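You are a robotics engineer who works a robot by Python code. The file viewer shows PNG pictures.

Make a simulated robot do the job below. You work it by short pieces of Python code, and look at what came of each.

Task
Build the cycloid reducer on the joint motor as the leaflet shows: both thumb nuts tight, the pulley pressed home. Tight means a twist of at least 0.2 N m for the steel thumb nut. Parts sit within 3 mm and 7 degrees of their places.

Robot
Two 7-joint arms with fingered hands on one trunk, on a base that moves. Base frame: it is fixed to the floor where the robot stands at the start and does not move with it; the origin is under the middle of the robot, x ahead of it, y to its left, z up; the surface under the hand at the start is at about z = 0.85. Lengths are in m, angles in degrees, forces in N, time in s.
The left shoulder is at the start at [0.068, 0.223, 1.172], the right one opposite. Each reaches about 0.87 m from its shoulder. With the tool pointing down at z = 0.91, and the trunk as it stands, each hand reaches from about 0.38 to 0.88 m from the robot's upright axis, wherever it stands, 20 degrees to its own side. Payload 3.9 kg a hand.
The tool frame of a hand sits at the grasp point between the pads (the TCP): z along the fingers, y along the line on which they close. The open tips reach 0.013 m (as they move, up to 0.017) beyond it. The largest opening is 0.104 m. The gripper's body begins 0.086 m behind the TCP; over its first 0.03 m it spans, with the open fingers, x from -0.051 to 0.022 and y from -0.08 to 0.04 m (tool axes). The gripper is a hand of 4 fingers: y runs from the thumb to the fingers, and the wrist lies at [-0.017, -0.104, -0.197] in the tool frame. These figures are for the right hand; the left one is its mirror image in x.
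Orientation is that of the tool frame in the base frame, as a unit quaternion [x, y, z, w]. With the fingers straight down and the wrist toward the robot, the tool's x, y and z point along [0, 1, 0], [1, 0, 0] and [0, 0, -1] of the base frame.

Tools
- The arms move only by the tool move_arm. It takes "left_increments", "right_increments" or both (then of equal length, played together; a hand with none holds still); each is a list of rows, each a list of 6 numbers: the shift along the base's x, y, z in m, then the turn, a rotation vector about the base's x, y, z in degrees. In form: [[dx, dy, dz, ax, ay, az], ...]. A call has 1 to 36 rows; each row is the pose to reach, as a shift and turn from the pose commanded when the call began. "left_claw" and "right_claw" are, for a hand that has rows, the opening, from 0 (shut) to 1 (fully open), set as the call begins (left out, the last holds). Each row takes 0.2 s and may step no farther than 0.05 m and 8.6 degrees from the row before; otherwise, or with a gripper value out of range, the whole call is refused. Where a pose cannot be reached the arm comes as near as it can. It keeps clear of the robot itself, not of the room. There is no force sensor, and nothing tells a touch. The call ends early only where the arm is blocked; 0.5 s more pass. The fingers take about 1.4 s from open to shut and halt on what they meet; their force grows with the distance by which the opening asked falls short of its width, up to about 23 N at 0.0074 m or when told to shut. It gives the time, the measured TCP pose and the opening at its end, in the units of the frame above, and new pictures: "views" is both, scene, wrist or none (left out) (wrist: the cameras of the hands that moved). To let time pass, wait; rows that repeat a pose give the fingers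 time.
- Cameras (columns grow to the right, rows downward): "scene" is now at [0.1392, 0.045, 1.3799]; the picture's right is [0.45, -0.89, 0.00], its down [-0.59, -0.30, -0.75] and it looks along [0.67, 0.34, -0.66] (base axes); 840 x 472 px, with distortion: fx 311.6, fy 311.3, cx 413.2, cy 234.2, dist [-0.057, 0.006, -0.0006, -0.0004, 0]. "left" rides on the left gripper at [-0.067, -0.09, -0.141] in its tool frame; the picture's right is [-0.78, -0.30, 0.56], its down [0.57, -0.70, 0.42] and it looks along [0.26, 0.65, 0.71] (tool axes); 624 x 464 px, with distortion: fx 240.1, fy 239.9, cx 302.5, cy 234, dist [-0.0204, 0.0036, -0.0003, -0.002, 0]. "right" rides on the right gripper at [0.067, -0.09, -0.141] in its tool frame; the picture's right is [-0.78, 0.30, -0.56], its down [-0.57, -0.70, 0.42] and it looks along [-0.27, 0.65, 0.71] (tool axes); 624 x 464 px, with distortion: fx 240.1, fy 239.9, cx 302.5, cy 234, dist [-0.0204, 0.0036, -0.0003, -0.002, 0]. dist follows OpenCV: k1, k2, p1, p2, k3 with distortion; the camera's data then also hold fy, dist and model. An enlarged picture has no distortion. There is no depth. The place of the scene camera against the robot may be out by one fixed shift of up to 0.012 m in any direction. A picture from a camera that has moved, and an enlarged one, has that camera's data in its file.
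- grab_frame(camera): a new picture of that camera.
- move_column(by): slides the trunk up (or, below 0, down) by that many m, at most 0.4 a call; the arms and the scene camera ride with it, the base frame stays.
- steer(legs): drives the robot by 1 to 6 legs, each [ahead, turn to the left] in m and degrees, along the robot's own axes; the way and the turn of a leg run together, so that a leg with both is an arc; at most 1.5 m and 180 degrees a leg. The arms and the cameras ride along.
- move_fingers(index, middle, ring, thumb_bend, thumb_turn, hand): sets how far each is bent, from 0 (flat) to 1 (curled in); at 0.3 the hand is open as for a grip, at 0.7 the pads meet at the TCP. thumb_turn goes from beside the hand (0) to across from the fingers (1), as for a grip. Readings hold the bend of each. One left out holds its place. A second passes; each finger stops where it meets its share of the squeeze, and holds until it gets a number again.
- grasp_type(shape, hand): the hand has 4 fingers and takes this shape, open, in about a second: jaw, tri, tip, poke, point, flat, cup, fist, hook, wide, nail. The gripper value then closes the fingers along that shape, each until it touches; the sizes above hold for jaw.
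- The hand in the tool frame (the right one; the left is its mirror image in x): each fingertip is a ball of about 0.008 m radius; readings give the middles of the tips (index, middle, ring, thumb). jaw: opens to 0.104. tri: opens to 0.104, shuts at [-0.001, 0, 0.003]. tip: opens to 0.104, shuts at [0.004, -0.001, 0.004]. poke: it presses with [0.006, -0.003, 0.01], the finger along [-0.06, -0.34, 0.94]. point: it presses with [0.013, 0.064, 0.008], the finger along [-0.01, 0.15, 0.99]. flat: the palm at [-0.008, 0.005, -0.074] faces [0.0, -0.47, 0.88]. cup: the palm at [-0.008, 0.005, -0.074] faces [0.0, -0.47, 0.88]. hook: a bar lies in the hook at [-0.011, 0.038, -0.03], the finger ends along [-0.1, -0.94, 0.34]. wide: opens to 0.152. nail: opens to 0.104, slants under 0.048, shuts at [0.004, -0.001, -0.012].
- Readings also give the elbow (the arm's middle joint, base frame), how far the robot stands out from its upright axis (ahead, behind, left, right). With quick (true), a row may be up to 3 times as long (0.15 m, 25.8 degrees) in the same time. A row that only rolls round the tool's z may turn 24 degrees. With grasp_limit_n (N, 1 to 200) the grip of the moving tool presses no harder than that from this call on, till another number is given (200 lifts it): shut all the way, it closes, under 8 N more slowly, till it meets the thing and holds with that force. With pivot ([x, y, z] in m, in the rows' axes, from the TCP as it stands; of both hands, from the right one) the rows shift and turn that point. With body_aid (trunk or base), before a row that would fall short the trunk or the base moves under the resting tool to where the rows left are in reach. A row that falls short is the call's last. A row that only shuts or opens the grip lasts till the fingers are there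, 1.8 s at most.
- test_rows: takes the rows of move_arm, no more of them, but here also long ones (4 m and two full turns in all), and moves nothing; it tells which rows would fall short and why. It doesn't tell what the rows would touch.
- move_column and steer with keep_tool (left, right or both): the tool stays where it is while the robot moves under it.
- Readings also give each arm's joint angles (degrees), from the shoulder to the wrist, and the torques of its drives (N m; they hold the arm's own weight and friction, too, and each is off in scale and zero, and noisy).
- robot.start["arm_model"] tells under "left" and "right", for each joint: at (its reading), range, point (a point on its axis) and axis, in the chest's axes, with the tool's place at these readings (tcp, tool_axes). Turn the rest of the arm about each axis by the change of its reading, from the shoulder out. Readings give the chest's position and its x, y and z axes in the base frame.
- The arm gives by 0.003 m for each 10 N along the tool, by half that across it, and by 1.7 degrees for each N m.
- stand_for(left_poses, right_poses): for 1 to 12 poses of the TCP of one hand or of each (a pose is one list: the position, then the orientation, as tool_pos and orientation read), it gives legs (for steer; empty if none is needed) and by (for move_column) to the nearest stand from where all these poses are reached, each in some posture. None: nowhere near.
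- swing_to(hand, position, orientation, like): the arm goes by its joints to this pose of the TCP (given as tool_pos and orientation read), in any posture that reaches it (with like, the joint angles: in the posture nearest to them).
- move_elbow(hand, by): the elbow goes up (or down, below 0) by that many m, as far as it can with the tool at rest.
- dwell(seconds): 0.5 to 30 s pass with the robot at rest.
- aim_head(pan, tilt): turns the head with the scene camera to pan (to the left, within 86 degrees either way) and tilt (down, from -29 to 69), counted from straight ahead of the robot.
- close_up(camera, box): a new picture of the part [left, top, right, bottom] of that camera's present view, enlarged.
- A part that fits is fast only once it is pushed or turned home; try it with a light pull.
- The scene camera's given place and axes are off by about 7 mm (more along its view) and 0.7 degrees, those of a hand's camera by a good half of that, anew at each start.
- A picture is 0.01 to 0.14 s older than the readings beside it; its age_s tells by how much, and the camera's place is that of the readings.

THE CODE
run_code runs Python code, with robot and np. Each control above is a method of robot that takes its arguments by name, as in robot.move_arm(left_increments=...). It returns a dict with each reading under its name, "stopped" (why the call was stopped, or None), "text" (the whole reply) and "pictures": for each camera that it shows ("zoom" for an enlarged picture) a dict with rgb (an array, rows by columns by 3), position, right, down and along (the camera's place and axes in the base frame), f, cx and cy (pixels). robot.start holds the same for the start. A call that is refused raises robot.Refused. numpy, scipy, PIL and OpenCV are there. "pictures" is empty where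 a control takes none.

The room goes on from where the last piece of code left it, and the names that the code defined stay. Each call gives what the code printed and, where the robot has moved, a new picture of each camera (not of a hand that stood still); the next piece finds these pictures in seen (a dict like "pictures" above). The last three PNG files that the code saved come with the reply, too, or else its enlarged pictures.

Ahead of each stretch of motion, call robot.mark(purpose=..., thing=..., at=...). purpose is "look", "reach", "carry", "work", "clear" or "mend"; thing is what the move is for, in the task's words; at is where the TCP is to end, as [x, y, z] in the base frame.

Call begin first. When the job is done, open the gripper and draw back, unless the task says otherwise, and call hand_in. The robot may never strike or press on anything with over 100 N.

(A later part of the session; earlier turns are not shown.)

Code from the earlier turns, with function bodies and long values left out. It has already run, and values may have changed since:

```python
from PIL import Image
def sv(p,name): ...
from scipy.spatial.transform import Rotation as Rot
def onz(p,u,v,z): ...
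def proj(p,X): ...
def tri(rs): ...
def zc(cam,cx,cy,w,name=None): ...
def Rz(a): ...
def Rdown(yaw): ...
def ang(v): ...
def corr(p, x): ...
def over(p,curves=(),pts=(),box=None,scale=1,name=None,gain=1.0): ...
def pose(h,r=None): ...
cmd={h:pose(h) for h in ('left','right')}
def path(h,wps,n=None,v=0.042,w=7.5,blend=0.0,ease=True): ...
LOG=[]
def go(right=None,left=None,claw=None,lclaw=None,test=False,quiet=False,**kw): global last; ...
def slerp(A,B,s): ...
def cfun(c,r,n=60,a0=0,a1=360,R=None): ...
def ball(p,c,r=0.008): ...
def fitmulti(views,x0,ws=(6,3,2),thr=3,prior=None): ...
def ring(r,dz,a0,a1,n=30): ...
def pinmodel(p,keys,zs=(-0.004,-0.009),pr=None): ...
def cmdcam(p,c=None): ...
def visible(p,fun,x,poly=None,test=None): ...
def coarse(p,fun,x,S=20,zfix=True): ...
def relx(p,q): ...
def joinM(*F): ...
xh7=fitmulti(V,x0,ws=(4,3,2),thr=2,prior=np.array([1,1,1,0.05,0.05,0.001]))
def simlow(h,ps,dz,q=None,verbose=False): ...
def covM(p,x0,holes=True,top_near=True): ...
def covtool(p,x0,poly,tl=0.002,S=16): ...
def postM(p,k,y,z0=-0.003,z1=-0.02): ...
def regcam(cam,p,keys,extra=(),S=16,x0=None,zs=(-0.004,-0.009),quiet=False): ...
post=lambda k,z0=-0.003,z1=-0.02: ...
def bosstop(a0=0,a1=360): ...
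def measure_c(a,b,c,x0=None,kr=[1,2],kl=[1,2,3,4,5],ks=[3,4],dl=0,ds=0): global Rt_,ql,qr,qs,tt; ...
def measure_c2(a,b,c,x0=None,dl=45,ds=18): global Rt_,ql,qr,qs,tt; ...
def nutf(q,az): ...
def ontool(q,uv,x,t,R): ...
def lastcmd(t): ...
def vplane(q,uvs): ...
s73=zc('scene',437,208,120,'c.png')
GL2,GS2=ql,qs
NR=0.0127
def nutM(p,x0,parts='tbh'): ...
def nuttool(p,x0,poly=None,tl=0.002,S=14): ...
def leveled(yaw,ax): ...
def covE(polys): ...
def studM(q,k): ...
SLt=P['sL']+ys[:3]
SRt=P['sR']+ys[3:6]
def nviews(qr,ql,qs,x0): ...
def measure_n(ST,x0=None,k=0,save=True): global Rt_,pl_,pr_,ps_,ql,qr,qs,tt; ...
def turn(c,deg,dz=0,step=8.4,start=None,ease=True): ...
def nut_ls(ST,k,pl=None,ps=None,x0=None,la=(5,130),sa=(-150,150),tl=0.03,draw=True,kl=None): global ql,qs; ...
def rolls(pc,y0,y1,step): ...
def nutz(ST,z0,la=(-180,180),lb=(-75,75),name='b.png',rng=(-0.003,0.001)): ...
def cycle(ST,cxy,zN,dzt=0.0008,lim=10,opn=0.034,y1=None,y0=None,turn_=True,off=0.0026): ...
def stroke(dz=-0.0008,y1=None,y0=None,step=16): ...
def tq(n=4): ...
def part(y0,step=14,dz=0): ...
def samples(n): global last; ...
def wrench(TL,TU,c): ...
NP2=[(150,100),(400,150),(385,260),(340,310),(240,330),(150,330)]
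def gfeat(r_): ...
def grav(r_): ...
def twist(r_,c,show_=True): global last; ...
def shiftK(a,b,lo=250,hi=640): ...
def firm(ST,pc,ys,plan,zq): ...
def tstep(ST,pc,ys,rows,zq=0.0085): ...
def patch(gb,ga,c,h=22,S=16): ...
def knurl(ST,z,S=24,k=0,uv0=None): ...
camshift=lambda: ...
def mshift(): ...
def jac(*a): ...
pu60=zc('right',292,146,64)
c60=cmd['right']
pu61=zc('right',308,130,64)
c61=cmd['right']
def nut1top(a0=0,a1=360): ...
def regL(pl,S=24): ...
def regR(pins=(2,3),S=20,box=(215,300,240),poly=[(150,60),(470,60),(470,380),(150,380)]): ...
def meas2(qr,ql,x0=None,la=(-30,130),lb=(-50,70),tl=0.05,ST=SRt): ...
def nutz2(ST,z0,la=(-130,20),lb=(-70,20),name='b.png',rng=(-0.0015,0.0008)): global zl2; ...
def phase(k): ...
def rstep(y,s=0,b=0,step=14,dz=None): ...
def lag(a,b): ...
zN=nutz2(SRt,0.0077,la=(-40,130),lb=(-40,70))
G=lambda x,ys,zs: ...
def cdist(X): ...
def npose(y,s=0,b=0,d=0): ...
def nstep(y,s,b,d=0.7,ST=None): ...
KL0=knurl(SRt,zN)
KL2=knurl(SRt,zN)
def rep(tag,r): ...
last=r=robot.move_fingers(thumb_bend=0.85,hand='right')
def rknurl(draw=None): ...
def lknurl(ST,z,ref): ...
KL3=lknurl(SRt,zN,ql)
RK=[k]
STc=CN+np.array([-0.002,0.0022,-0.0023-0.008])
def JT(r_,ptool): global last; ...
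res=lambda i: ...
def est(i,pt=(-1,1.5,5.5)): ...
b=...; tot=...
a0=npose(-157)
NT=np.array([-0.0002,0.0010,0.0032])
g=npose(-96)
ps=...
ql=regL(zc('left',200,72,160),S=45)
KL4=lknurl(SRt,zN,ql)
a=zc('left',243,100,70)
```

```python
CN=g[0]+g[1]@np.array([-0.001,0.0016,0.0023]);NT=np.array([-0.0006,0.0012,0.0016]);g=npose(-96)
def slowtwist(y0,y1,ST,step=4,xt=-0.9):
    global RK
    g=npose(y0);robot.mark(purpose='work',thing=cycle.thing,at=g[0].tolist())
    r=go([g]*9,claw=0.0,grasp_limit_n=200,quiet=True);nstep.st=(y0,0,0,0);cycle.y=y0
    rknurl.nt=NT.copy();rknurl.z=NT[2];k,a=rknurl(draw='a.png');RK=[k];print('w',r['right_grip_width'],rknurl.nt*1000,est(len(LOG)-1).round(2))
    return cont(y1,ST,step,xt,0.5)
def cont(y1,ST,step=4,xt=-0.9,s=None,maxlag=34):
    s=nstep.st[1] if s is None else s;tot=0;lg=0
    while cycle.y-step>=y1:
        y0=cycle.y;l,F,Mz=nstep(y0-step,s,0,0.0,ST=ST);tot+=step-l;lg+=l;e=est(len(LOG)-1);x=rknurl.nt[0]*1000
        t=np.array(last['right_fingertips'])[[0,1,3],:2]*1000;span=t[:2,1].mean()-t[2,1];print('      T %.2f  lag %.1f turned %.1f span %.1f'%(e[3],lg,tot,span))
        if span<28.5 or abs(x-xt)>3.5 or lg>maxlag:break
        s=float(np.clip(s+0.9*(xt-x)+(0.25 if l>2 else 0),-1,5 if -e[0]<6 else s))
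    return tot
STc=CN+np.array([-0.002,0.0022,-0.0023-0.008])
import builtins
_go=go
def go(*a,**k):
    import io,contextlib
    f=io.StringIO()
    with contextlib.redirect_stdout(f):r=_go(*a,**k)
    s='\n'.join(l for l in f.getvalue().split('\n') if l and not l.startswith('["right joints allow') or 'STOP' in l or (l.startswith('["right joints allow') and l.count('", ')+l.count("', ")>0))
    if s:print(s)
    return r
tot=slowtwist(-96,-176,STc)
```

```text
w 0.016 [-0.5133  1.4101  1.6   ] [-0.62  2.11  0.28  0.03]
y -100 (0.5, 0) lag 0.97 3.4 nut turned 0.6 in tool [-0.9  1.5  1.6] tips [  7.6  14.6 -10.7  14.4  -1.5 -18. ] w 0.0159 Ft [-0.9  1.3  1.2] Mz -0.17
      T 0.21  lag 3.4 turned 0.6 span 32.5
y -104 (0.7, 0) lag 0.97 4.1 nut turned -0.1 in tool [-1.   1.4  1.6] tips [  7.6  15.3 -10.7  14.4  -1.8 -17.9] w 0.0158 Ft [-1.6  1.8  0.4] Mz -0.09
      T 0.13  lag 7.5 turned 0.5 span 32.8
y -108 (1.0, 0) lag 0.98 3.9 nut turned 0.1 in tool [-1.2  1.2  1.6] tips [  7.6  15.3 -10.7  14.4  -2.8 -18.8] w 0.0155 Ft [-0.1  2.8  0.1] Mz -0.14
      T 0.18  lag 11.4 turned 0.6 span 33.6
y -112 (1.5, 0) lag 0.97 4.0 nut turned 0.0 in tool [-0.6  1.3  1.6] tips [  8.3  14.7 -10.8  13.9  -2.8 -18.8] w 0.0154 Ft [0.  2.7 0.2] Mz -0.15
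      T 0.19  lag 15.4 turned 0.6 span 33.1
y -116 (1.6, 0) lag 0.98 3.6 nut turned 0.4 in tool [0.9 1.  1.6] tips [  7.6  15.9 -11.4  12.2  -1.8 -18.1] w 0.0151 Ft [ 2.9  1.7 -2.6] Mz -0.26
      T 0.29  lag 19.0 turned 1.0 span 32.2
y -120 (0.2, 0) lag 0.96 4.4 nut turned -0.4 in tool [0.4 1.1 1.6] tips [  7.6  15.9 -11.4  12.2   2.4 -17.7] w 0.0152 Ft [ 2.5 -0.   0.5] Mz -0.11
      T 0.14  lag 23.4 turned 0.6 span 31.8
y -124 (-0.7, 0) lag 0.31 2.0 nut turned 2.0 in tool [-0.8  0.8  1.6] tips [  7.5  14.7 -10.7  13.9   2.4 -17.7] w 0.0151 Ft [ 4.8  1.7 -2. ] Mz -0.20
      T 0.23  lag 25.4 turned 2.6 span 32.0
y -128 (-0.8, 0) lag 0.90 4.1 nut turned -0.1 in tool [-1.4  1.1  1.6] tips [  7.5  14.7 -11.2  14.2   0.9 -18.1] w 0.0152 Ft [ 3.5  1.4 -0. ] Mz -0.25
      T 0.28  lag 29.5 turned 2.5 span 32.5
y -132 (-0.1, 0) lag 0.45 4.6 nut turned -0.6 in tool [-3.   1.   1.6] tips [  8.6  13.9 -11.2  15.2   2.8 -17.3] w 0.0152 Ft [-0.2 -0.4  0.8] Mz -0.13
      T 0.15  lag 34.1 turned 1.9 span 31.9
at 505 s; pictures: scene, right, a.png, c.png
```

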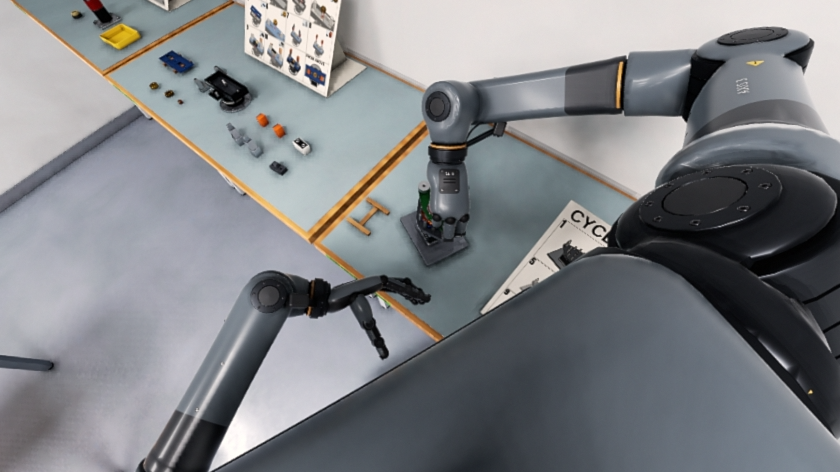

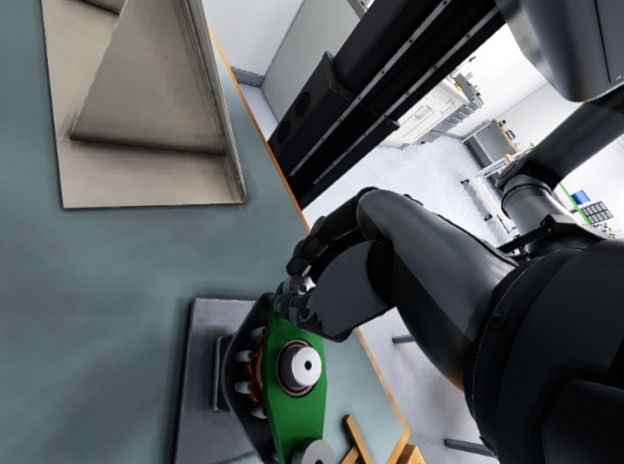

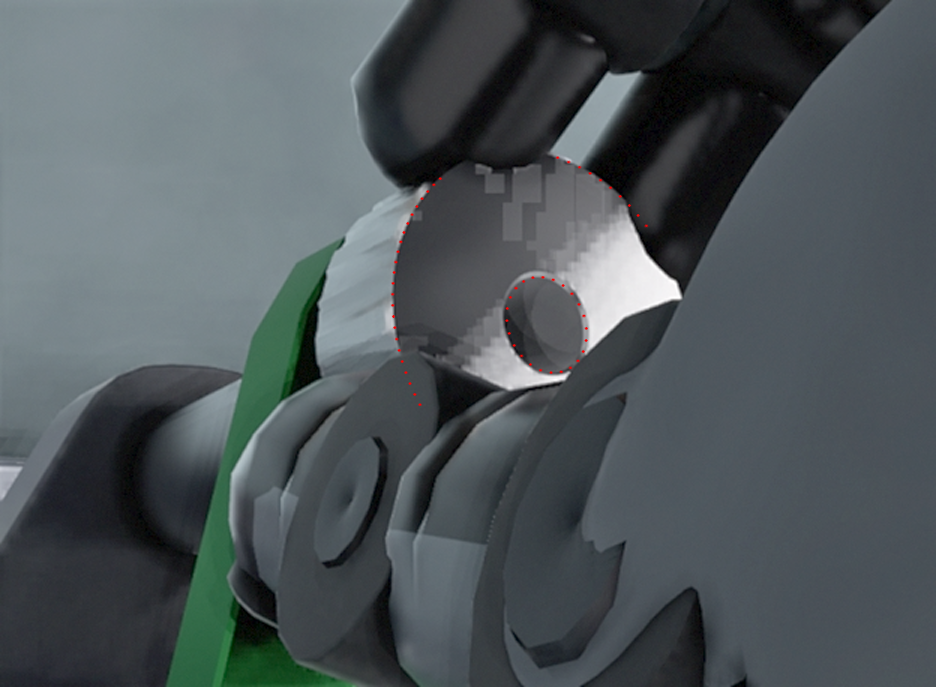

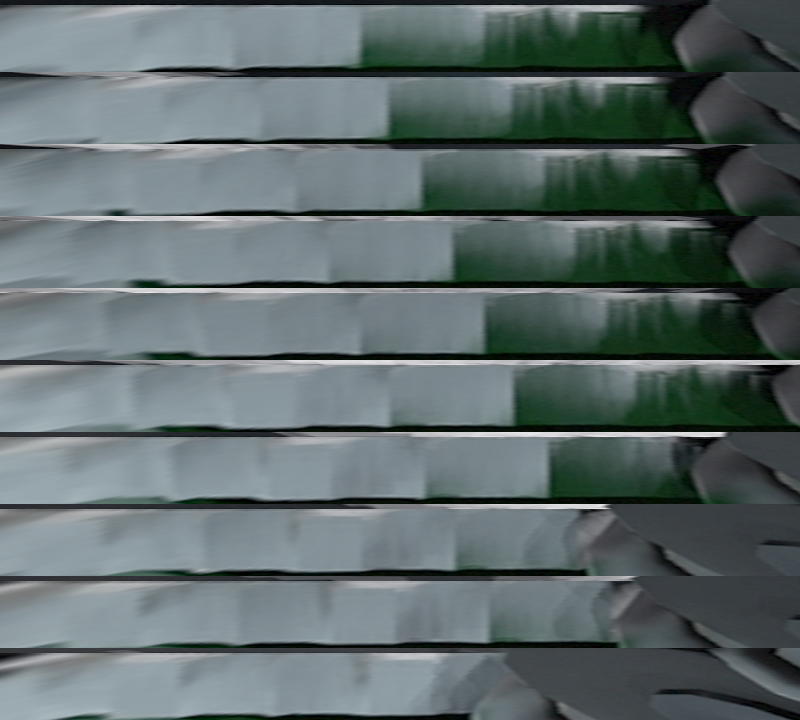

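```python
robot.mark(purpose='work',thing=cycle.thing,at=npose(-172)[0].tolist())
tot=cont(-172,STc,step=5,xt=-0.5,s=2.8,maxlag=38)
```

```text
y -137 (2.8, 0) lag 0.60 5.8 nut turned -0.8 in tool [-3.2  1.2  1.6] tips [  8.6  13.9 -11.   16.5   3.  -15.9] w 0.0152 Ft [-5.3  0.5 -0.4] Mz -0.22
      T 0.25  lag 5.8 turned -0.8 span 31.1
y -142 (5.0, 0) lag 0.92 4.5 nut turned 0.5 in tool [-3.1  1.6  1.6] tips [  8.6  13.9 -11.   16.5   1.3 -17. ] w 0.0157 Ft [-12.2  -1.5   0.8] Mz -0.15
      T 0.18  lag 10.2 turned -0.2 span 32.2
y -147 (5.0, 0) lag 0.93 5.0 nut turned 0.0 in tool [-3.6  2.   1.6] tips [  8.6  13.9 -11.3  17.8   0.1 -16.8] w 0.0156 Ft [-12.   -0.7   2.4] Mz -0.14
      T 0.17  lag 15.2 turned -0.2 span 32.6
y -152 (5.0, 0) lag 0.90 4.6 nut turned 0.4 in tool [-3.8  2.2  1.6] tips [  8.6  13.9 -11.3  17.8  -0.9 -16.8] w 0.0156 Ft [-11.6  -1.5  -0.1] Mz -0.22
      T 0.25  lag 19.9 turned 0.1 span 32.6
y -157 (5.0, 0) lag 0.86 5.0 nut turned 0.0 in tool [-2.1  2.1  1.6] tips [  8.1  14.7 -11.6  15.7  -0.9 -16.8] w 0.0156 Ft [-7.  -0.9 -1.4] Mz -0.20
      T 0.21  lag 24.9 turned 0.1 span 32.0
y -162 (5.0, 0) lag 0.94 5.0 nut turned 0.0 in tool [-1.6  2.1  1.6] tips [  8.1  14.7 -11.6  15.7  -2.4 -17.9] w 0.0156 Ft [-7.  -1.7 -1.8] Mz -0.11
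      T 0.13  lag 29.9 turned 0.1 span 33.1
y -167 (5.0, 0) lag 0.96 4.1 nut turned 0.9 in tool [-0.7  2.   1.6] tips [  7.8  16.  -11.3  15.   -1.5 -18.5] w 0.0161 Ft [-7.   0.   1.5] Mz -0.24
      T 0.26  lag 34.0 turned 1.0 span 34.0
y -172 (5.0, 0) lag 0.94 5.2 nut turned -0.2 in tool [3.3 2.7 1.6] tips [  7.9  17.7 -10.8  11.8   1.2 -16.7] w 0.0155 Ft [-0.7 -1.7 -0.4] Mz -0.16
      T 0.18  lag 39.2 turned 0.8 span 31.4
at 511 s; pictures: scene, right, a.png, c.png
```

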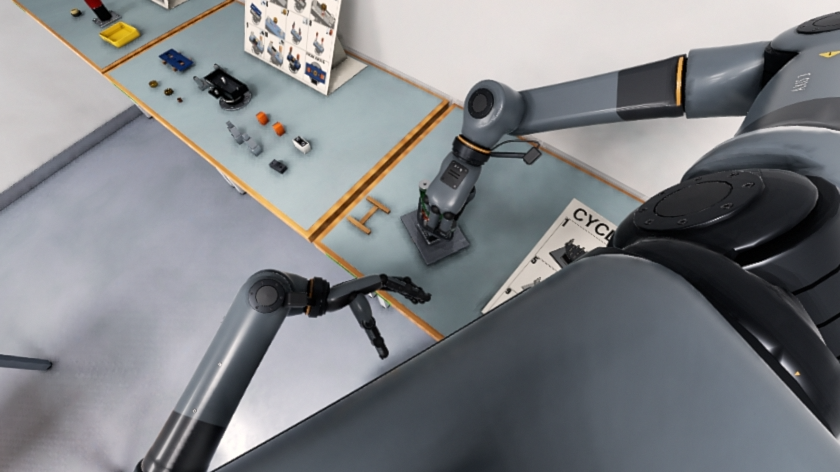

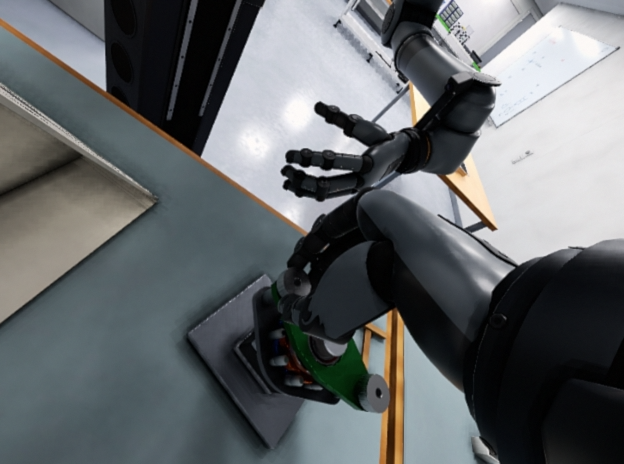

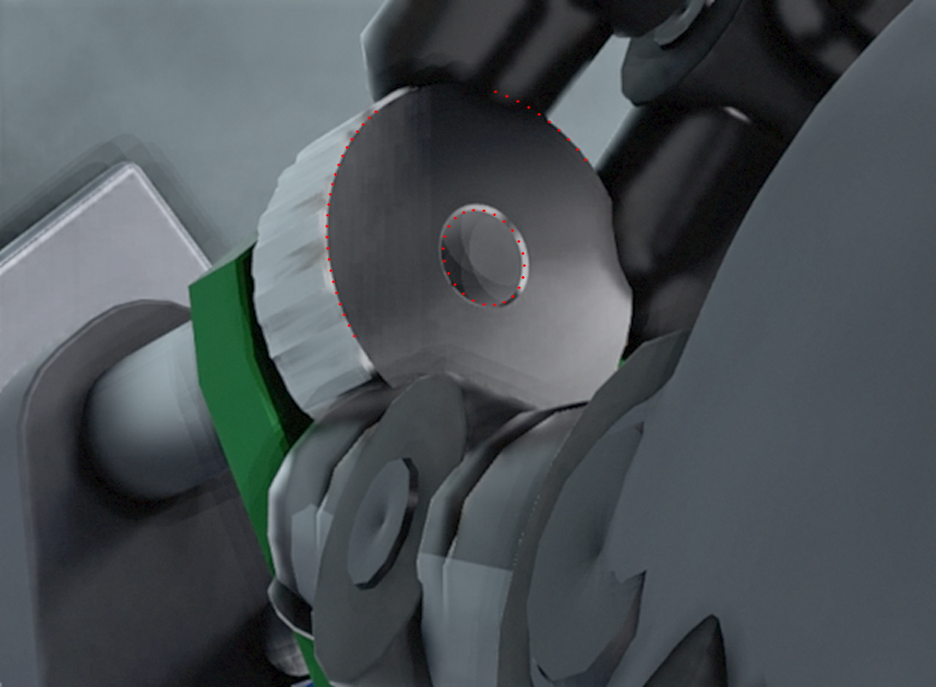

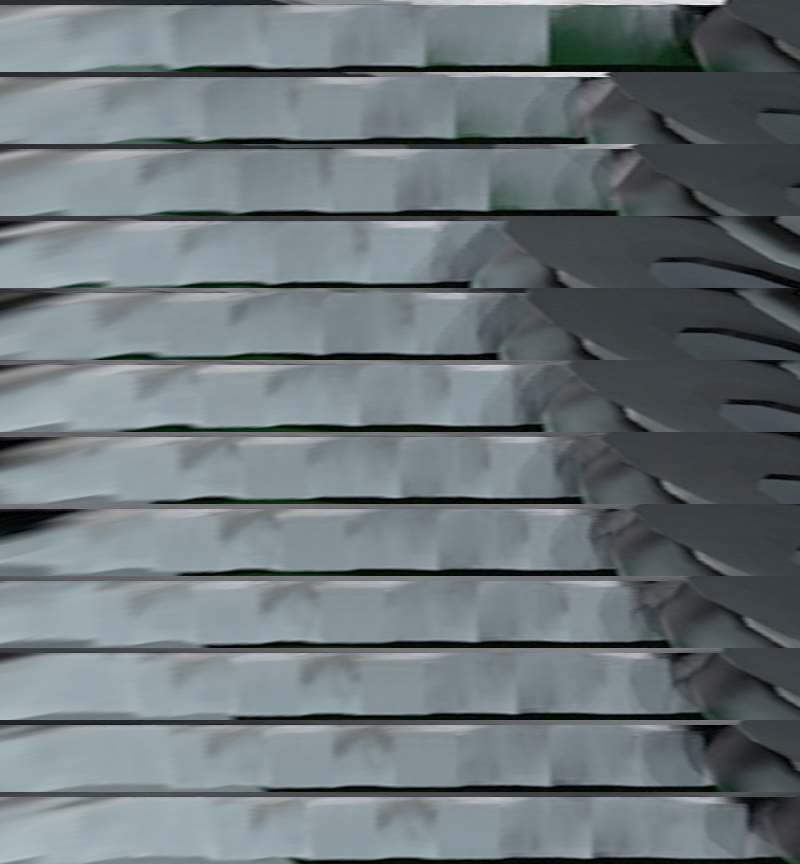

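```python
qa,qb=cmdcam(pu60,c60),cmdcam(pu61,c61)
X0=tri([qa,qb],[(526/1.5,296/1.5),proj(qb,np.array([0.825,-0.130,0.867]))]) if False else onz(qa,526/1.5,296/1.5,0.867)
print(X0)
def pulM(q,c0):
    az=ang(q['position']-c0[:3])
    def f(x):
        c=x[:3];L=[cfun(c,x[3],60,az+60,az+300),cfun(c-[0,0,x[4]],x[3],24,az-60,az+60),cfun(c,x[5],16,0,360),cfun(c-[0,0,x[6]],x[7],30,az-70,az+70),cfun(c-[0,0,0.0002],x[3]-0.0003,20,az+10,az+60)]
        return np.vstack([l[0] for l in L]),np.vstack([l[1] for l in L])
    return f
x0=np.r_[X0,0.0195,0.003,0.003,0.016,0.0195]
xa=coarse(qa,pulM(qa,x0),x0,S=12)
xa=fitmulti([(qa,pulM(qa,x0))],xa,ws=(14,8,5,3),thr=2,prior=np.array([1,1,1e-5,1,1,1,1,1]));print((xa*1000).round(1))
xb=coarse(qb,pulM(qb,x0),xa,S=60);xb=fitmulti([(qb,pulM(qb,x0))],xb,ws=(8,5,3),thr=2,prior=np.array([1,1,1e-5,1,1,1,1,1]));print((xb*1000).round(1))
over(qa,[pulM(qa,x0)(xa)[0]],name='a.png',gain=2.0,scale=1.5);over(qb,[pulM(qb,x0)(xb)[0]],name='b.png',gain=2.0,scale=1.5)
lf=zc('left',420,240,150);sv(lf,'c.png')
```

```text
[ 0.8277 -0.1293  0.867 ]
fit [(150, 0.33)] sd [0.03 0.07 0.01 0.04 0.07 0.09 0.13 0.12]
[ 827.7 -128.8  867.    19.6    1.7    2.8   12.3   19.7]
fit [(150, 0.42)] sd [0.04 0.07 0.01 0.04 0.06 0.1  0.11 0.12]
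[ 827.1 -128.1  867.    19.7    1.8    2.8   12.4   19.7]
at 511 s; pictures: a.png, b.png, c.png
```

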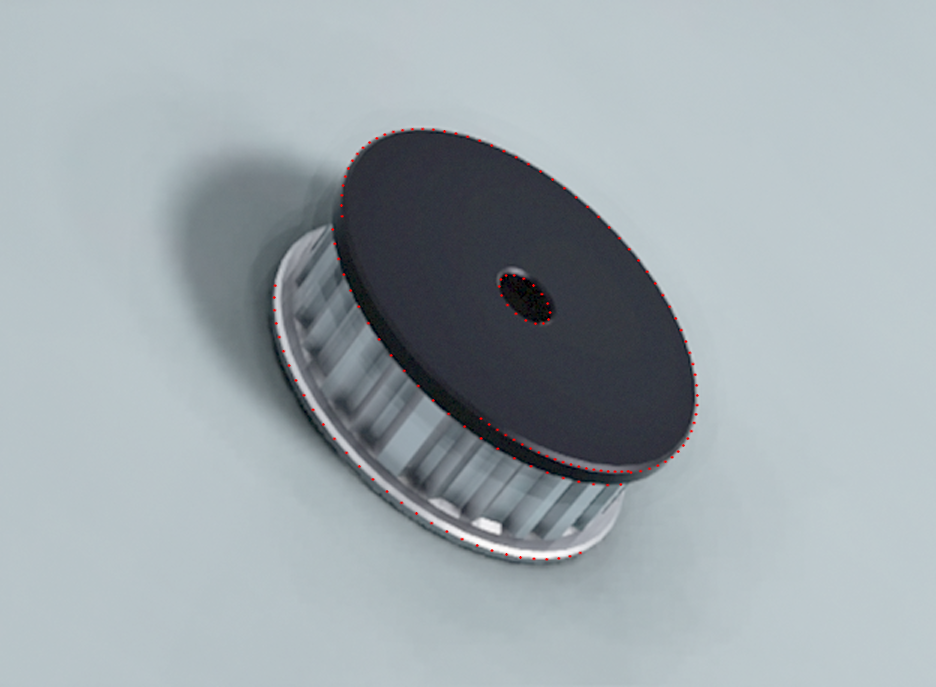

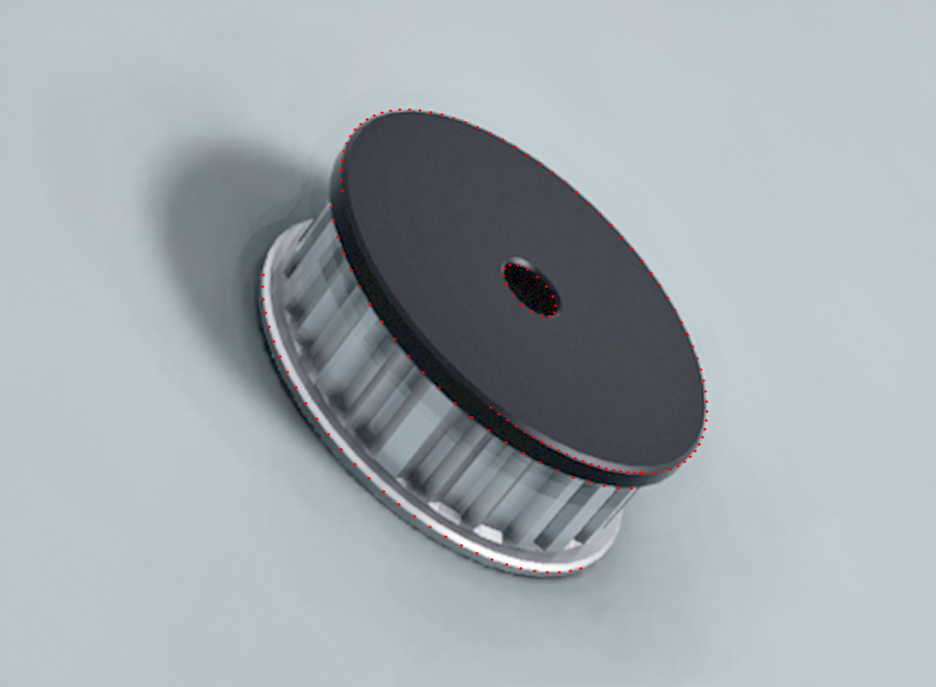

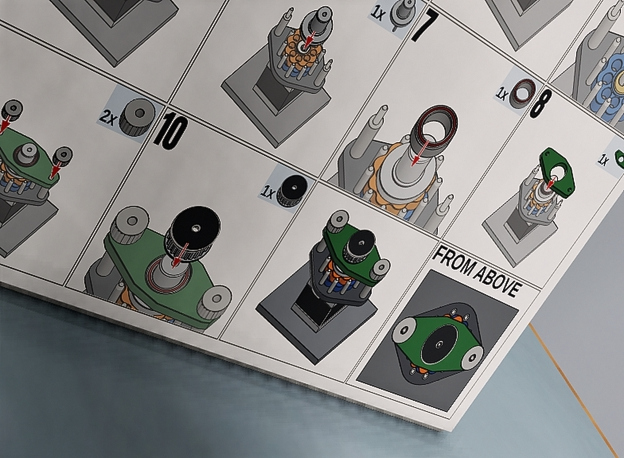

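```python
PU=onz(qa,*proj(qa,xa[:3]),0.8640);print(PU)
p,R=cmd['right'];g0=npose(-170)
up=g0[0]+[0,0,0.03]
keep=cmd['right']
for yp in (-70,-85,-100):
    wps=[(up,Rdown(-165)),(up+[0.04,0.01,0.03],Rdown(-135)),((0.62,0.44,1.04),Rdown(-95)),((0.72,0.28,1.04),Rdown(-85)),((0.79,-0.07,0.99),Rdown(yp)),(PU+[0,0,0.035],Rdown(yp)),(PU,Rdown(yp))]
    ps=path('right',wps,v=0.04,blend=1.2);print(yp,len(ps),simlow('right',ps,0))
yp=-85
wps=[(up,Rdown(-165)),(up+[0.04,0.01,0.03],Rdown(-135)),((0.62,0.44,1.04),Rdown(-95)),((0.72,0.28,1.04),Rdown(-85)),((0.79,-0.07,0.99),Rdown(yp)),(PU+[0,0,0.035],Rdown(yp)),(PU,Rdown(yp))]
ps=path('right',wps,v=0.04,blend=1.2);simlow('right',ps,0,verbose=True);t=go(ps,test=True)
```

```text
[ 0.8274 -0.1336  0.864 ]
-70 32 (array([  -1.,   93., -123.,   67.,   12.,    6., -130.]), np.float64(0.059), True)
-85 32 (array([   7.,   89., -135.,   59.,    5.,   22., -106.]), np.float64(0.059), True)
-100 32 (array([   4.,   85., -134.,   48.,    6.,   37.,  -92.]), np.float64(0.045), True)
[0.426 0.452 0.98 ] -172 True [ 32  91 -67 109 -55  57  73] c 0.059 [0.63 0.2  1.35]
[0.426 0.451 0.989] -170 True [ 32  91 -67 110 -55  58  72] c 0.062 [0.63 0.2  1.35]
[0.429 0.449 1.009] -163 True [ 35  92 -66 110 -55  64  70] c 0.076 [0.63 0.21 1.36]
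[0.438 0.45  1.018] -156 True [ 37  91 -65 108 -57  71  65] c 0.095 [0.63 0.21 1.35]
[0.448 0.453 1.026] -148 True [ 39  90 -65 106 -58  77  61] c 0.115 [0.63 0.22 1.35]
[0.458 0.455 1.033] -141 True [ 41  88 -65 104 -60  83  56] c 0.124 [0.63 0.23 1.35]
[0.473 0.456 1.039] -134 True [ 43  87 -65 102 -63  88  50] c 0.118 [0.63 0.23 1.35]
[0.5   0.454 1.039] -126 True [ 44  88 -65  99 -65  93  42] c 0.108 [0.63 0.24 1.35]
[0.528 0.45  1.04 ] -119 True [ 44  88 -66  97 -69  97  33] c 0.099 [0.63 0.24 1.35]
[0.556 0.447 1.04 ] -112 True [ 45  89 -66  94 -72 100  24] c 0.091 [0.63 0.23 1.36]
[0.584 0.444 1.04 ] -104 True [ 46  89 -67  92 -77 102  14] c 0.088 [0.63 0.23 1.36]
[0.612 0.439 1.04 ] -97 True [ 46  91 -67  91 -81 103   5] c 0.091 [0.63 0.23 1.37]
[0.635 0.415 1.04 ] -93 True [ 44  95 -67  93 -83 102  -1] c 0.084 [0.63 0.21 1.38]
[0.656 0.382 1.04 ] -91 True [ 41 101 -68  96 -83  98  -7] c 0.081 [0.63 0.19 1.4 ]
[0.677 0.349 1.04 ] -89 True [ 38 107 -70  98 -83  94 -12] c 0.091 [0.62 0.17 1.42]
[0.698 0.316 1.04 ] -87 True [ 36 113 -72  99 -83  89 -18] c 0.098 [0.61 0.15 1.44]
[0.717 0.282 1.039] -85 True [ 33 117 -74 100 -83  84 -24] c 0.089 [0.6  0.14 1.46]
[0.727 0.245 1.035] -85 True [ 31 121 -78 101 -83  79 -27] c 0.087 [0.59 0.13 1.47]
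[0.735 0.207 1.03 ] -85 True [ 29 125 -82 102 -82  73 -31] c 0.087 [0.59 0.12 1.48]
[0.742 0.169 1.024] -85 True [ 27 127 -86 102 -81  67 -34] c 0.088 [0.58 0.11 1.49]
[0.75  0.131 1.019] -85 True [ 25 129 -91 101 -80  61 -38] c 0.088 [0.57 0.11 1.5 ]
[0.757 0.093 1.013] -85 True [ 24 130 -96 100 -79  56 -42] c 0.088 [0.57 0.11 1.5 ]
[0.765 0.055 1.008] -85 True [  23  130 -101   97  -76   50  -47] c 0.089 [0.57 0.11 1.5 ]
[0.772 0.018 1.003] -85 True [  23  129 -107   94  -73   44  -52] c 0.089 [0.57 0.11 1.49]
[ 0.78  -0.02   0.997] -85 True [  22  127 -113   90  -68   39  -58] c 0.089 [0.58 0.11 1.49]
[ 0.788 -0.058  0.991] -85 True [  23  124 -121   85  -60   34  -66] c 0.089 [0.59 0.11 1.48]
[ 0.799 -0.085  0.969] -85 True [  25  117 -130   79  -47   28  -75] c 0.084 [0.6  0.11 1.45]
[ 0.811 -0.106  0.938] -85 True [  23  108 -138   73  -27   23  -89] c 0.076 [0.62 0.12 1.41]
[ 0.823 -0.126  0.907] -85 True [  15   98 -138   67   -5   21 -103] c 0.068 [0.62 0.13 1.36]
[ 0.827 -0.134  0.876] -85 True [   8   91 -135   61    4   21 -106] c 0.066 [0.62 0.12 1.33]
[ 0.827 -0.134  0.865] -85 True [   7   89 -135   59    5   22 -106] c 0.066 [0.62 0.12 1.32]
[ 0.827 -0.134  0.864] -85 True [   7   89 -135   59    5   22 -106] c 0.066 [0.62 0.12 1.32]
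every row is in reach
right fingertips at the last pose, as now bent (base frame): [[0.835, -0.149, 0.858], [0.816, -0.145, 0.859], [0.796, -0.129, 0.926], [0.825, -0.115, 0.86]]
at 511 s; pictures: scene
```

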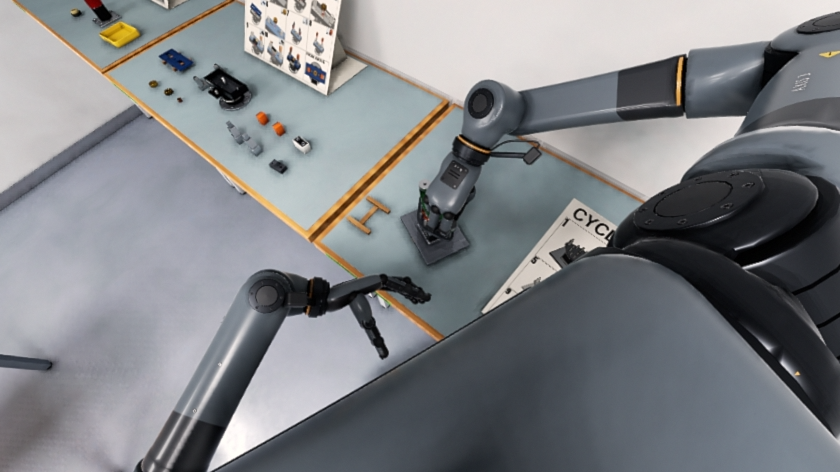

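```python
p,R=cmd['right'];g0=npose(-172)
robot.mark(purpose='clear',thing='second thumb nut',at=(g0[0]+[0,0,0.028]).tolist())
r=go([((p+g0[0])/2,R),g0,g0,(g0[0]+[0,0,0.003],R),(g0[0]+[0,0,0.013],R),(g0[0]+[0,0,0.028],Rdown(-169))],claw=0.038/0.104,quiet=True)
yp=-92;up=cmd['right'][0]
wps=[(up+[0.04,0.01,0.032],Rdown(-138)),((0.62,0.44,1.04),Rdown(-100)),((0.72,0.28,1.04),Rdown(-90)),((0.795,-0.08,0.985),Rdown(yp)),(PU+[0,0,0.035],Rdown(yp))]
ps=path('right',wps,v=0.04,blend=1.2);print(len(ps),simlow('right',ps,0))
robot.mark(purpose='reach',thing='pulley',at=PU.tolist())
r=go(ps,claw=0.060/0.104,grasp_limit_n=8)
pn=zc('right',285,295,150);over(pn,name='a.png',gain=1.8,scale=1.5)
ql=regL(zc('left',200,72,160),S=30);KL5=lknurl(SRt,zN,ql);print('nut 2 turned',shiftK(KL4,KL5));over(ql,name='b.png',gain=1.4,scale=1.5);
```

```text
30 (array([   9.,   95., -134.,   60.,   -2.,   29.,  -98.]), np.float64(0.055), True)
right t=518.6 [ 0.8269 -0.1296  0.8988] yaw -91.9 err mm [-0.5  4.  -0.2] deg [-0.1  0.   0.1] w 0.0578 elbow [0.6217, 0.1163, 1.3447] H 1.3476
  q [3.8, 94.6, -126.9, 58.6, -6.5, 29.7, -94.8] tq [-3.76, 20.18, -5.09, -5.22, 0.01, -0.05, 0.15]
  tips [[0.0096, 0.0368, 0.0039], [-0.0109, 0.0364, 0.0038], [-0.0303, -0.0076, -0.0544], [-0.0002, -0.0383, 0.0011]] [0.47, 0.47, 0.95, 0.5, 0.99]
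left shift [0. 0.] dx [  7.4  -1.7   5.8  13.6 -12.8 -24.4] n 192 med 0.33
nut 2 turned (np.float64(0.9602134022493276), 2.375)
at 519 s; pictures: scene, right, a.png, b.png
```

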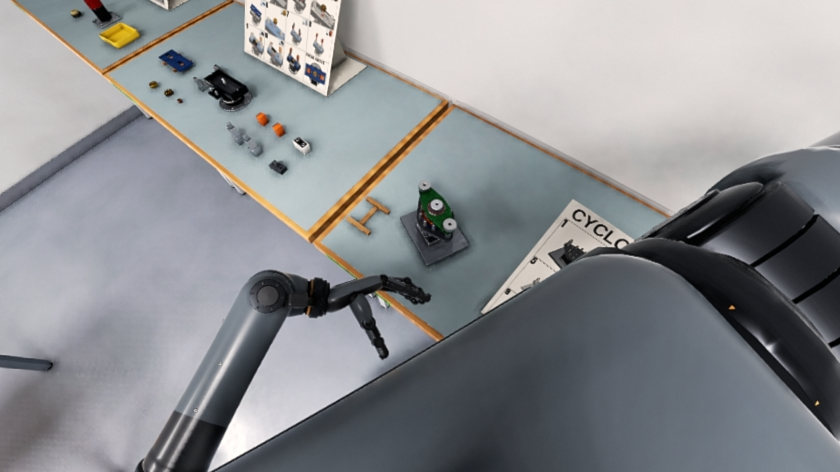

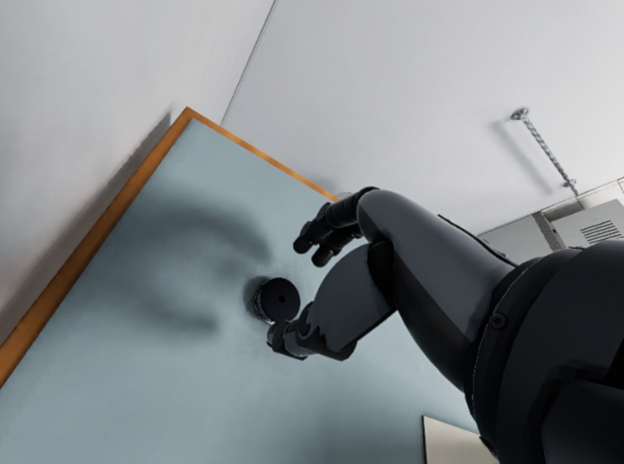

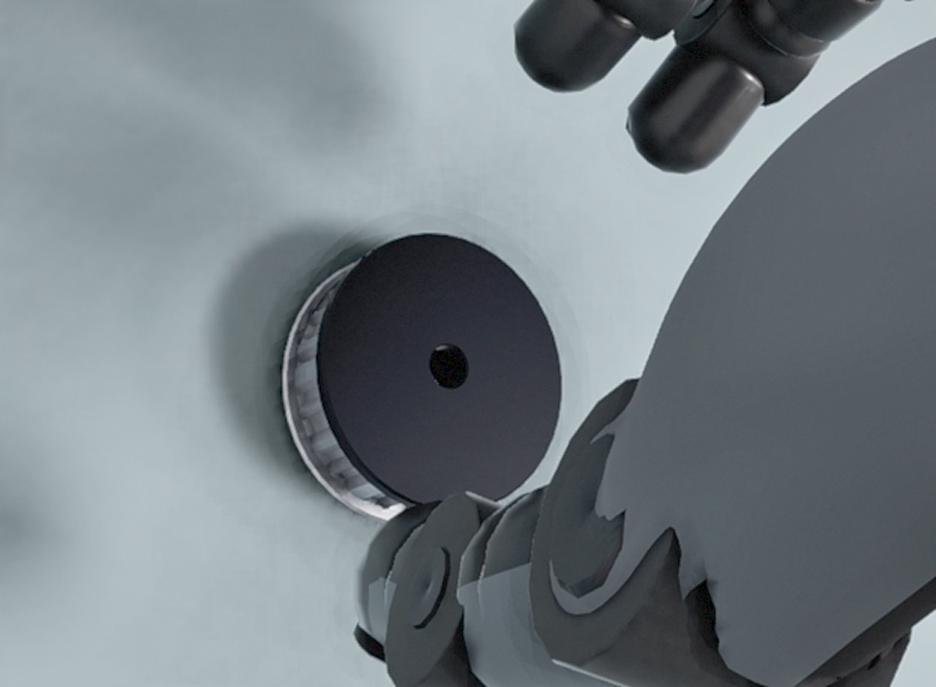

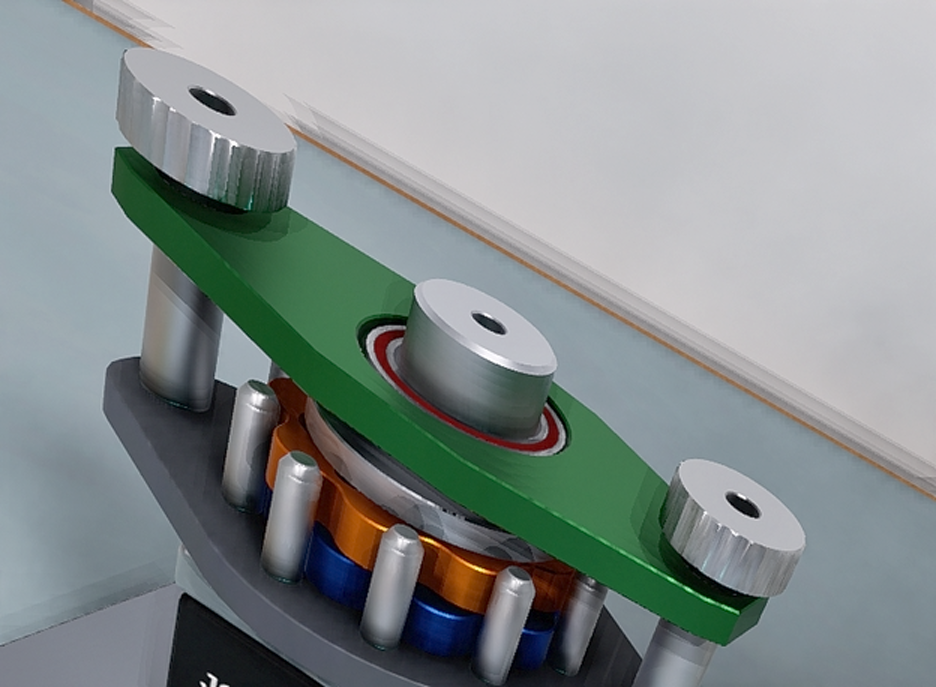

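```python
PRr,PH=0.0199,0.0137
def pulTool(x0,poly=None,tl=0.002,S=25,box=(290,288,150),name='a.png'):
    p=zc('right',*box);q=cmdcam(p);az=ang(q['position']-x0[:3])
    M=joinM(ring(PRr,0,az+70,az+290,60),ring(PRr,-0.0018,az-60,az+20,20),ring(0.0029,0,0,360,16),ring(PRr+0.0001,-0.0126,az-65,az+15,24))
    if poly:M=visible(q,M,x0,poly)
    x=coarse(q,M,x0,S=S);x=fitmulti([(q,M)],x,ws=(5,3,2),thr=1.5,prior=np.array([1,1,1,tl,tl,0.001]))
    t,R=cmd['right'];print('in tool',(R.T@(x[:3]-t)*1000).round(2),'tilt',np.degrees(x[3:5]).round(2),x[:3])
    over(q,[M(x)[0]]+[(ball(q,t+R@np.array(k)),1) for k in np.array(last['right_fingertips'])[[0,1,3]]],scale=1.5,name=name,gain=2.0);return x
xp=pulTool(np.r_[PU,0,0,0],poly=[(0,0),(420,0),(420,250),(350,315),(270,325),(240,380),(0,400)],box=(285,295,150))
# motor pose now, from the scene camera against its earlier registered view
ps3=zc('scene',433,202,120);q0=corr(ps3,relx(s73,GS2));over(q0,[pinmodel(q0,[1,2,3,4])[0],(bosstop()(q0)[0],1),(nut1top()(q0)[0],1),(ring(NR,0,0,360,30)(np.r_[SRt+[0,0,zN],0,0,0])[0],1)],name='b.png',gain=1.3,scale=1.2);
```

```text
fit [(111, 0.14)] sd [0.11 0.17 0.33 2.91 6.35 1.43]
in tool [-3.99  1.17 36.68] tilt [ 0.03 -0.65] [ 0.8234 -0.1346  0.8623]
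at 519 s; pictures: a.png, b.png
```

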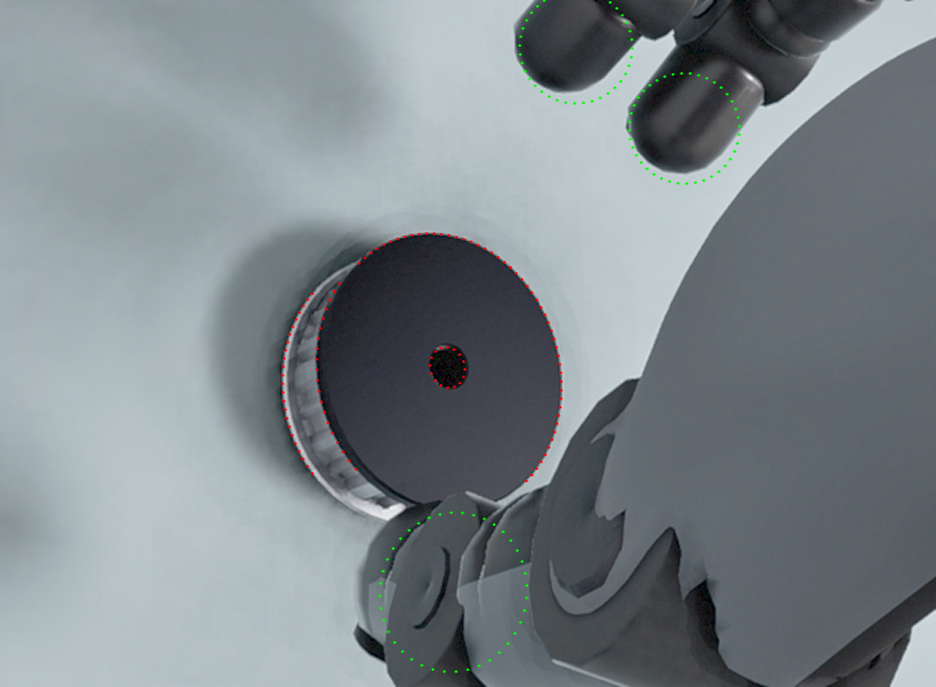

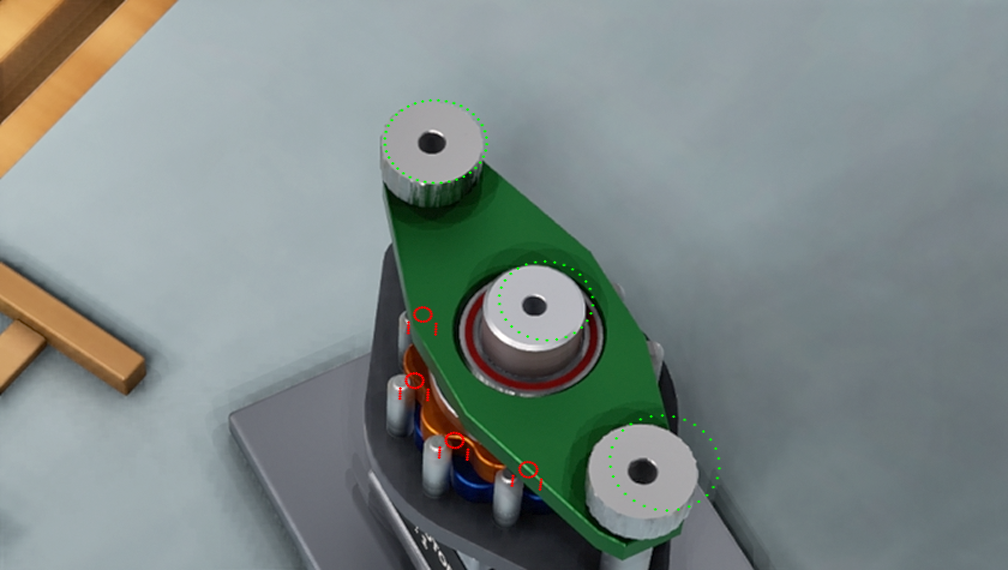

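```python
def fitring(q,uv,z,r,a0,a1):
    c=onz(q,*uv,z);M=joinM(ring(r,0,a0,a1,40),ring(0.0034,0,0,360,20))
    return fitmulti([(q,M)],np.r_[c,0,0,0],ws=(4,2),thr=2,prior=np.array([1,1,1e-5,1e-4,1e-4,1e-4]))[:3]
n1=fitring(q0,(432/1.2,142/1.2),SLt[2]+0.0085,NR,-60,150);n2=fitring(q0,(643/1.2,471/1.2),SRt[2]+zN,NR,-60,150)
m1,m2=SLt[:2],SRt[:2]+[0,-0.0003]
dth=ang(n1-n2)-ang(np.r_[m1-m2,0]);dc=(n1[:2]+n2[:2]-m1-m2)/2;print('motor turned',dth,'moved',dc*1000,'spacing',np.linalg.norm(n1-n2),np.linalg.norm(m1-m2))
MC=np.r_[(m1+m2)/2,0];DC=np.r_[dc,0];DR=Rz(dth)
toNow=lambda X:MC+DC+(X-MC)@DR.T
def inM(p):
    z=dict(p);z['position']=MC+DR.T@(np.array(p['position'])-MC-DC)
    for k in ('right','down','along'):z[k]=DR.T@np.array(p[k])
    return z
p,R=cmd['right'];g=xp[:3]-R@np.array([-0.0008,0.001,0.0026])
robot.mark(purpose='reach',thing='pulley',at=g.tolist())
r=go(path('right',[(np.r_[g[:2],g[2]+0.018],R),(g,R)],v=0.012,blend=0.5))
PP=[(0,0),(420,0),(420,200),(375,255),(340,300),(290,335),(240,350),(0,400)]
xp=pulTool(np.r_[g+R@np.array([-0.0008,0.001,0.0026]),0,0,0],poly=PP,box=(298,285,150))
```

```text
fit [(60, 0.33)] sd [0.09 0.09 0.01 0.14 0.14 0.14]
fit [(60, 0.17)] sd [0.07 0.06 0.01 0.14 0.14 0.14]
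motor turned -2.479922981835273 moved [-3.2912  1.1229] spacing 0.10503121420017963 0.10568256492814511
right t=520.0 [ 0.8225 -0.1322  0.8637] yaw -91.9 err mm [-1.7  1.5 -1.2] deg [-0.1  0.   0.1] w 0.0578 elbow [0.617, 0.1123, 1.3127] H 1.3476
  q [1.1, 88.2, -125.9, 53.3, -3.8, 29.4, -93.8] tq [-4.68, 18.97, -4.44, -5.02, 0.05, -0.06, 0.04]
  tips [[0.0096, 0.0368, 0.0039], [-0.0109, 0.0364, 0.0038], [-0.0303, -0.0076, -0.0544], [-0.0002, -0.0383, 0.0011]] [0.47, 0.47, 0.95, 0.5, 0.99]
fit [(94, 0.15)] sd [0.17 0.27 0.46 6.71 3.39 1.43]
in tool [ 0.53 -0.12  1.03] tilt [ 0.74 -0.05] [ 0.8247 -0.1336  0.8639]
at 520 s; pictures: scene, right, a.png
```

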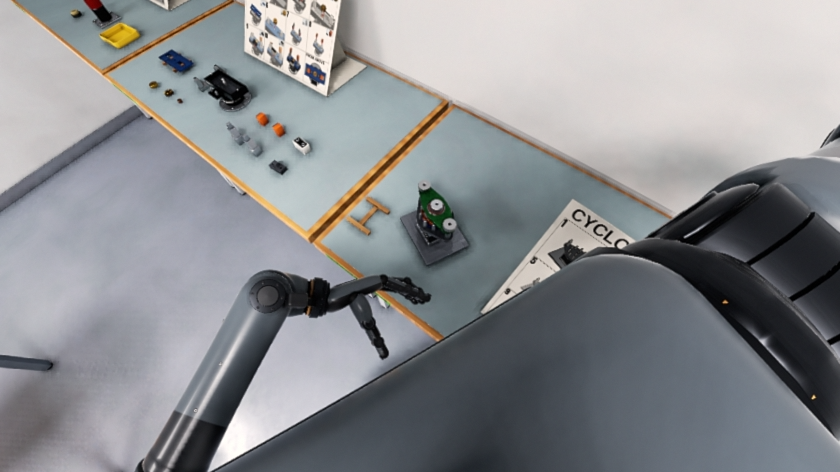

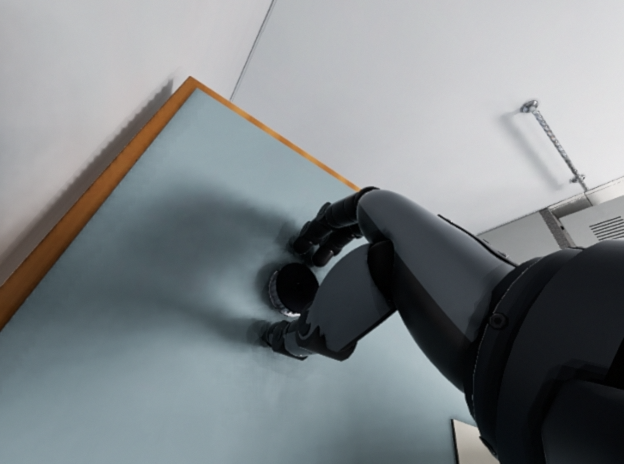

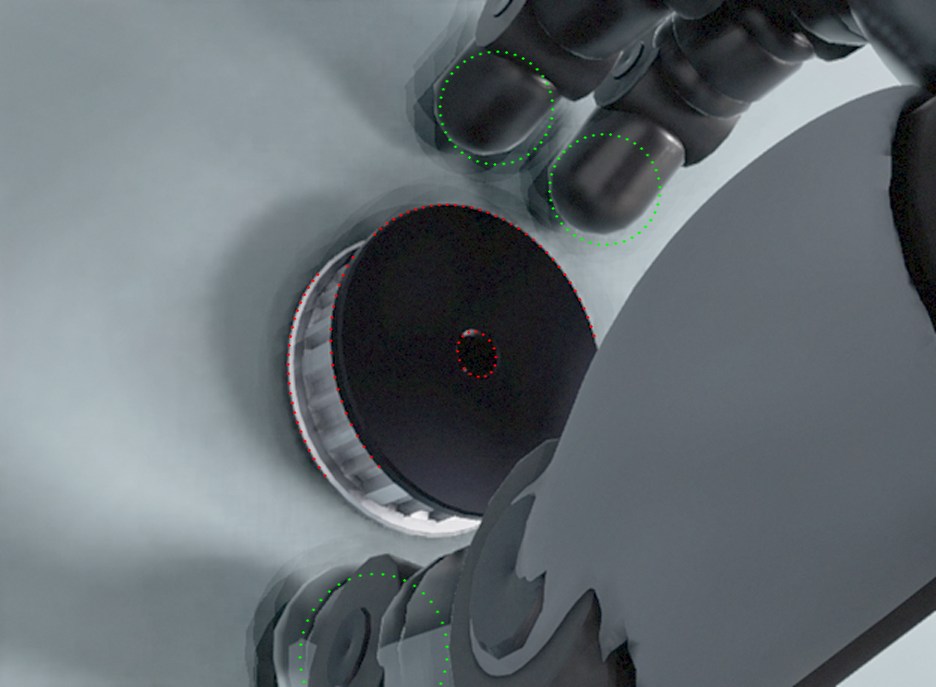

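```python
p,R=cmd['right'];g=p+R@np.array([0.0012,-0.0006,0.0003])
robot.mark(purpose='reach',thing='pulley',at=g.tolist())
r=go([(g,R)]*9,claw=0.0,grasp_limit_n=9)
robot.mark(purpose='carry',thing='pulley',at=(toNow(xh7[:3])+[0,0,0.015]).tolist())
r=go([(g+[0,0,0.002],R),(g+[0,0,0.008],R),(g+[0,0,0.016],R)])
PP2=[(0,0),(270,0),(270,135),(330,140),(345,100),(400,140),(400,200),(375,255),(340,290),(260,310),(230,320),(0,400)]
xp=pulTool(np.r_[cmd['right'][0]+R@np.array([-0.0007,0.0005,0.0007]),0,0,0],poly=PP2,box=(298,285,150),tl=0.05)
```

```text
right t=522.3 [ 0.8243 -0.1309  0.8624] yaw -91.9 err mm [-1.1  2.2 -2.2] deg [-0.1  0.   0.1] w 0.0312 elbow [0.617, 0.1123, 1.3127] H 1.3476
  q [1.1, 88.1, -125.9, 52.9, -3.8, 29.6, -93.7] tq [-4.54, 19.3, -4.87, -5.66, 0.02, 0.01, 0.09]
  tips [[0.0091, 0.0214, 0.0042], [-0.0119, 0.0207, 0.0026], [-0.0298, -0.0073, -0.0612], [0.0004, -0.0252, 0.003]] [0.6, 0.6, 1.0, 0.57, 1.0]
right t=523.3 [ 0.8231 -0.1309  0.878 ] yaw -91.9 err mm [-2.3  2.2 -2.6] deg [-0.1 -0.1  0.1] w 0.0307 elbow [0.6201, 0.1148, 1.3309] H 1.3476
  q [2.1, 91.3, -125.8, 56.3, -5.7, 29.0, -93.8] tq [-4.47, 19.23, -4.57, -5.87, 0.13, 0.08, -0.02]
  tips [[0.0091, 0.0214, 0.0042], [-0.0116, 0.0212, 0.0038], [-0.0298, -0.0046, -0.0639], [0.0004, -0.0252, 0.003]] [0.6, 0.6, 1.0, 0.57, 1.0]
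fit [(83, 0.26)] sd [0.26 0.41 0.71 9.93 7.69 1.43]
in tool [-1.09  0.53 -1.08] tilt [ 1.49 -0.72] [ 0.8243 -0.1336  0.8817]
at 523 s; pictures: scene, right, a.png
```

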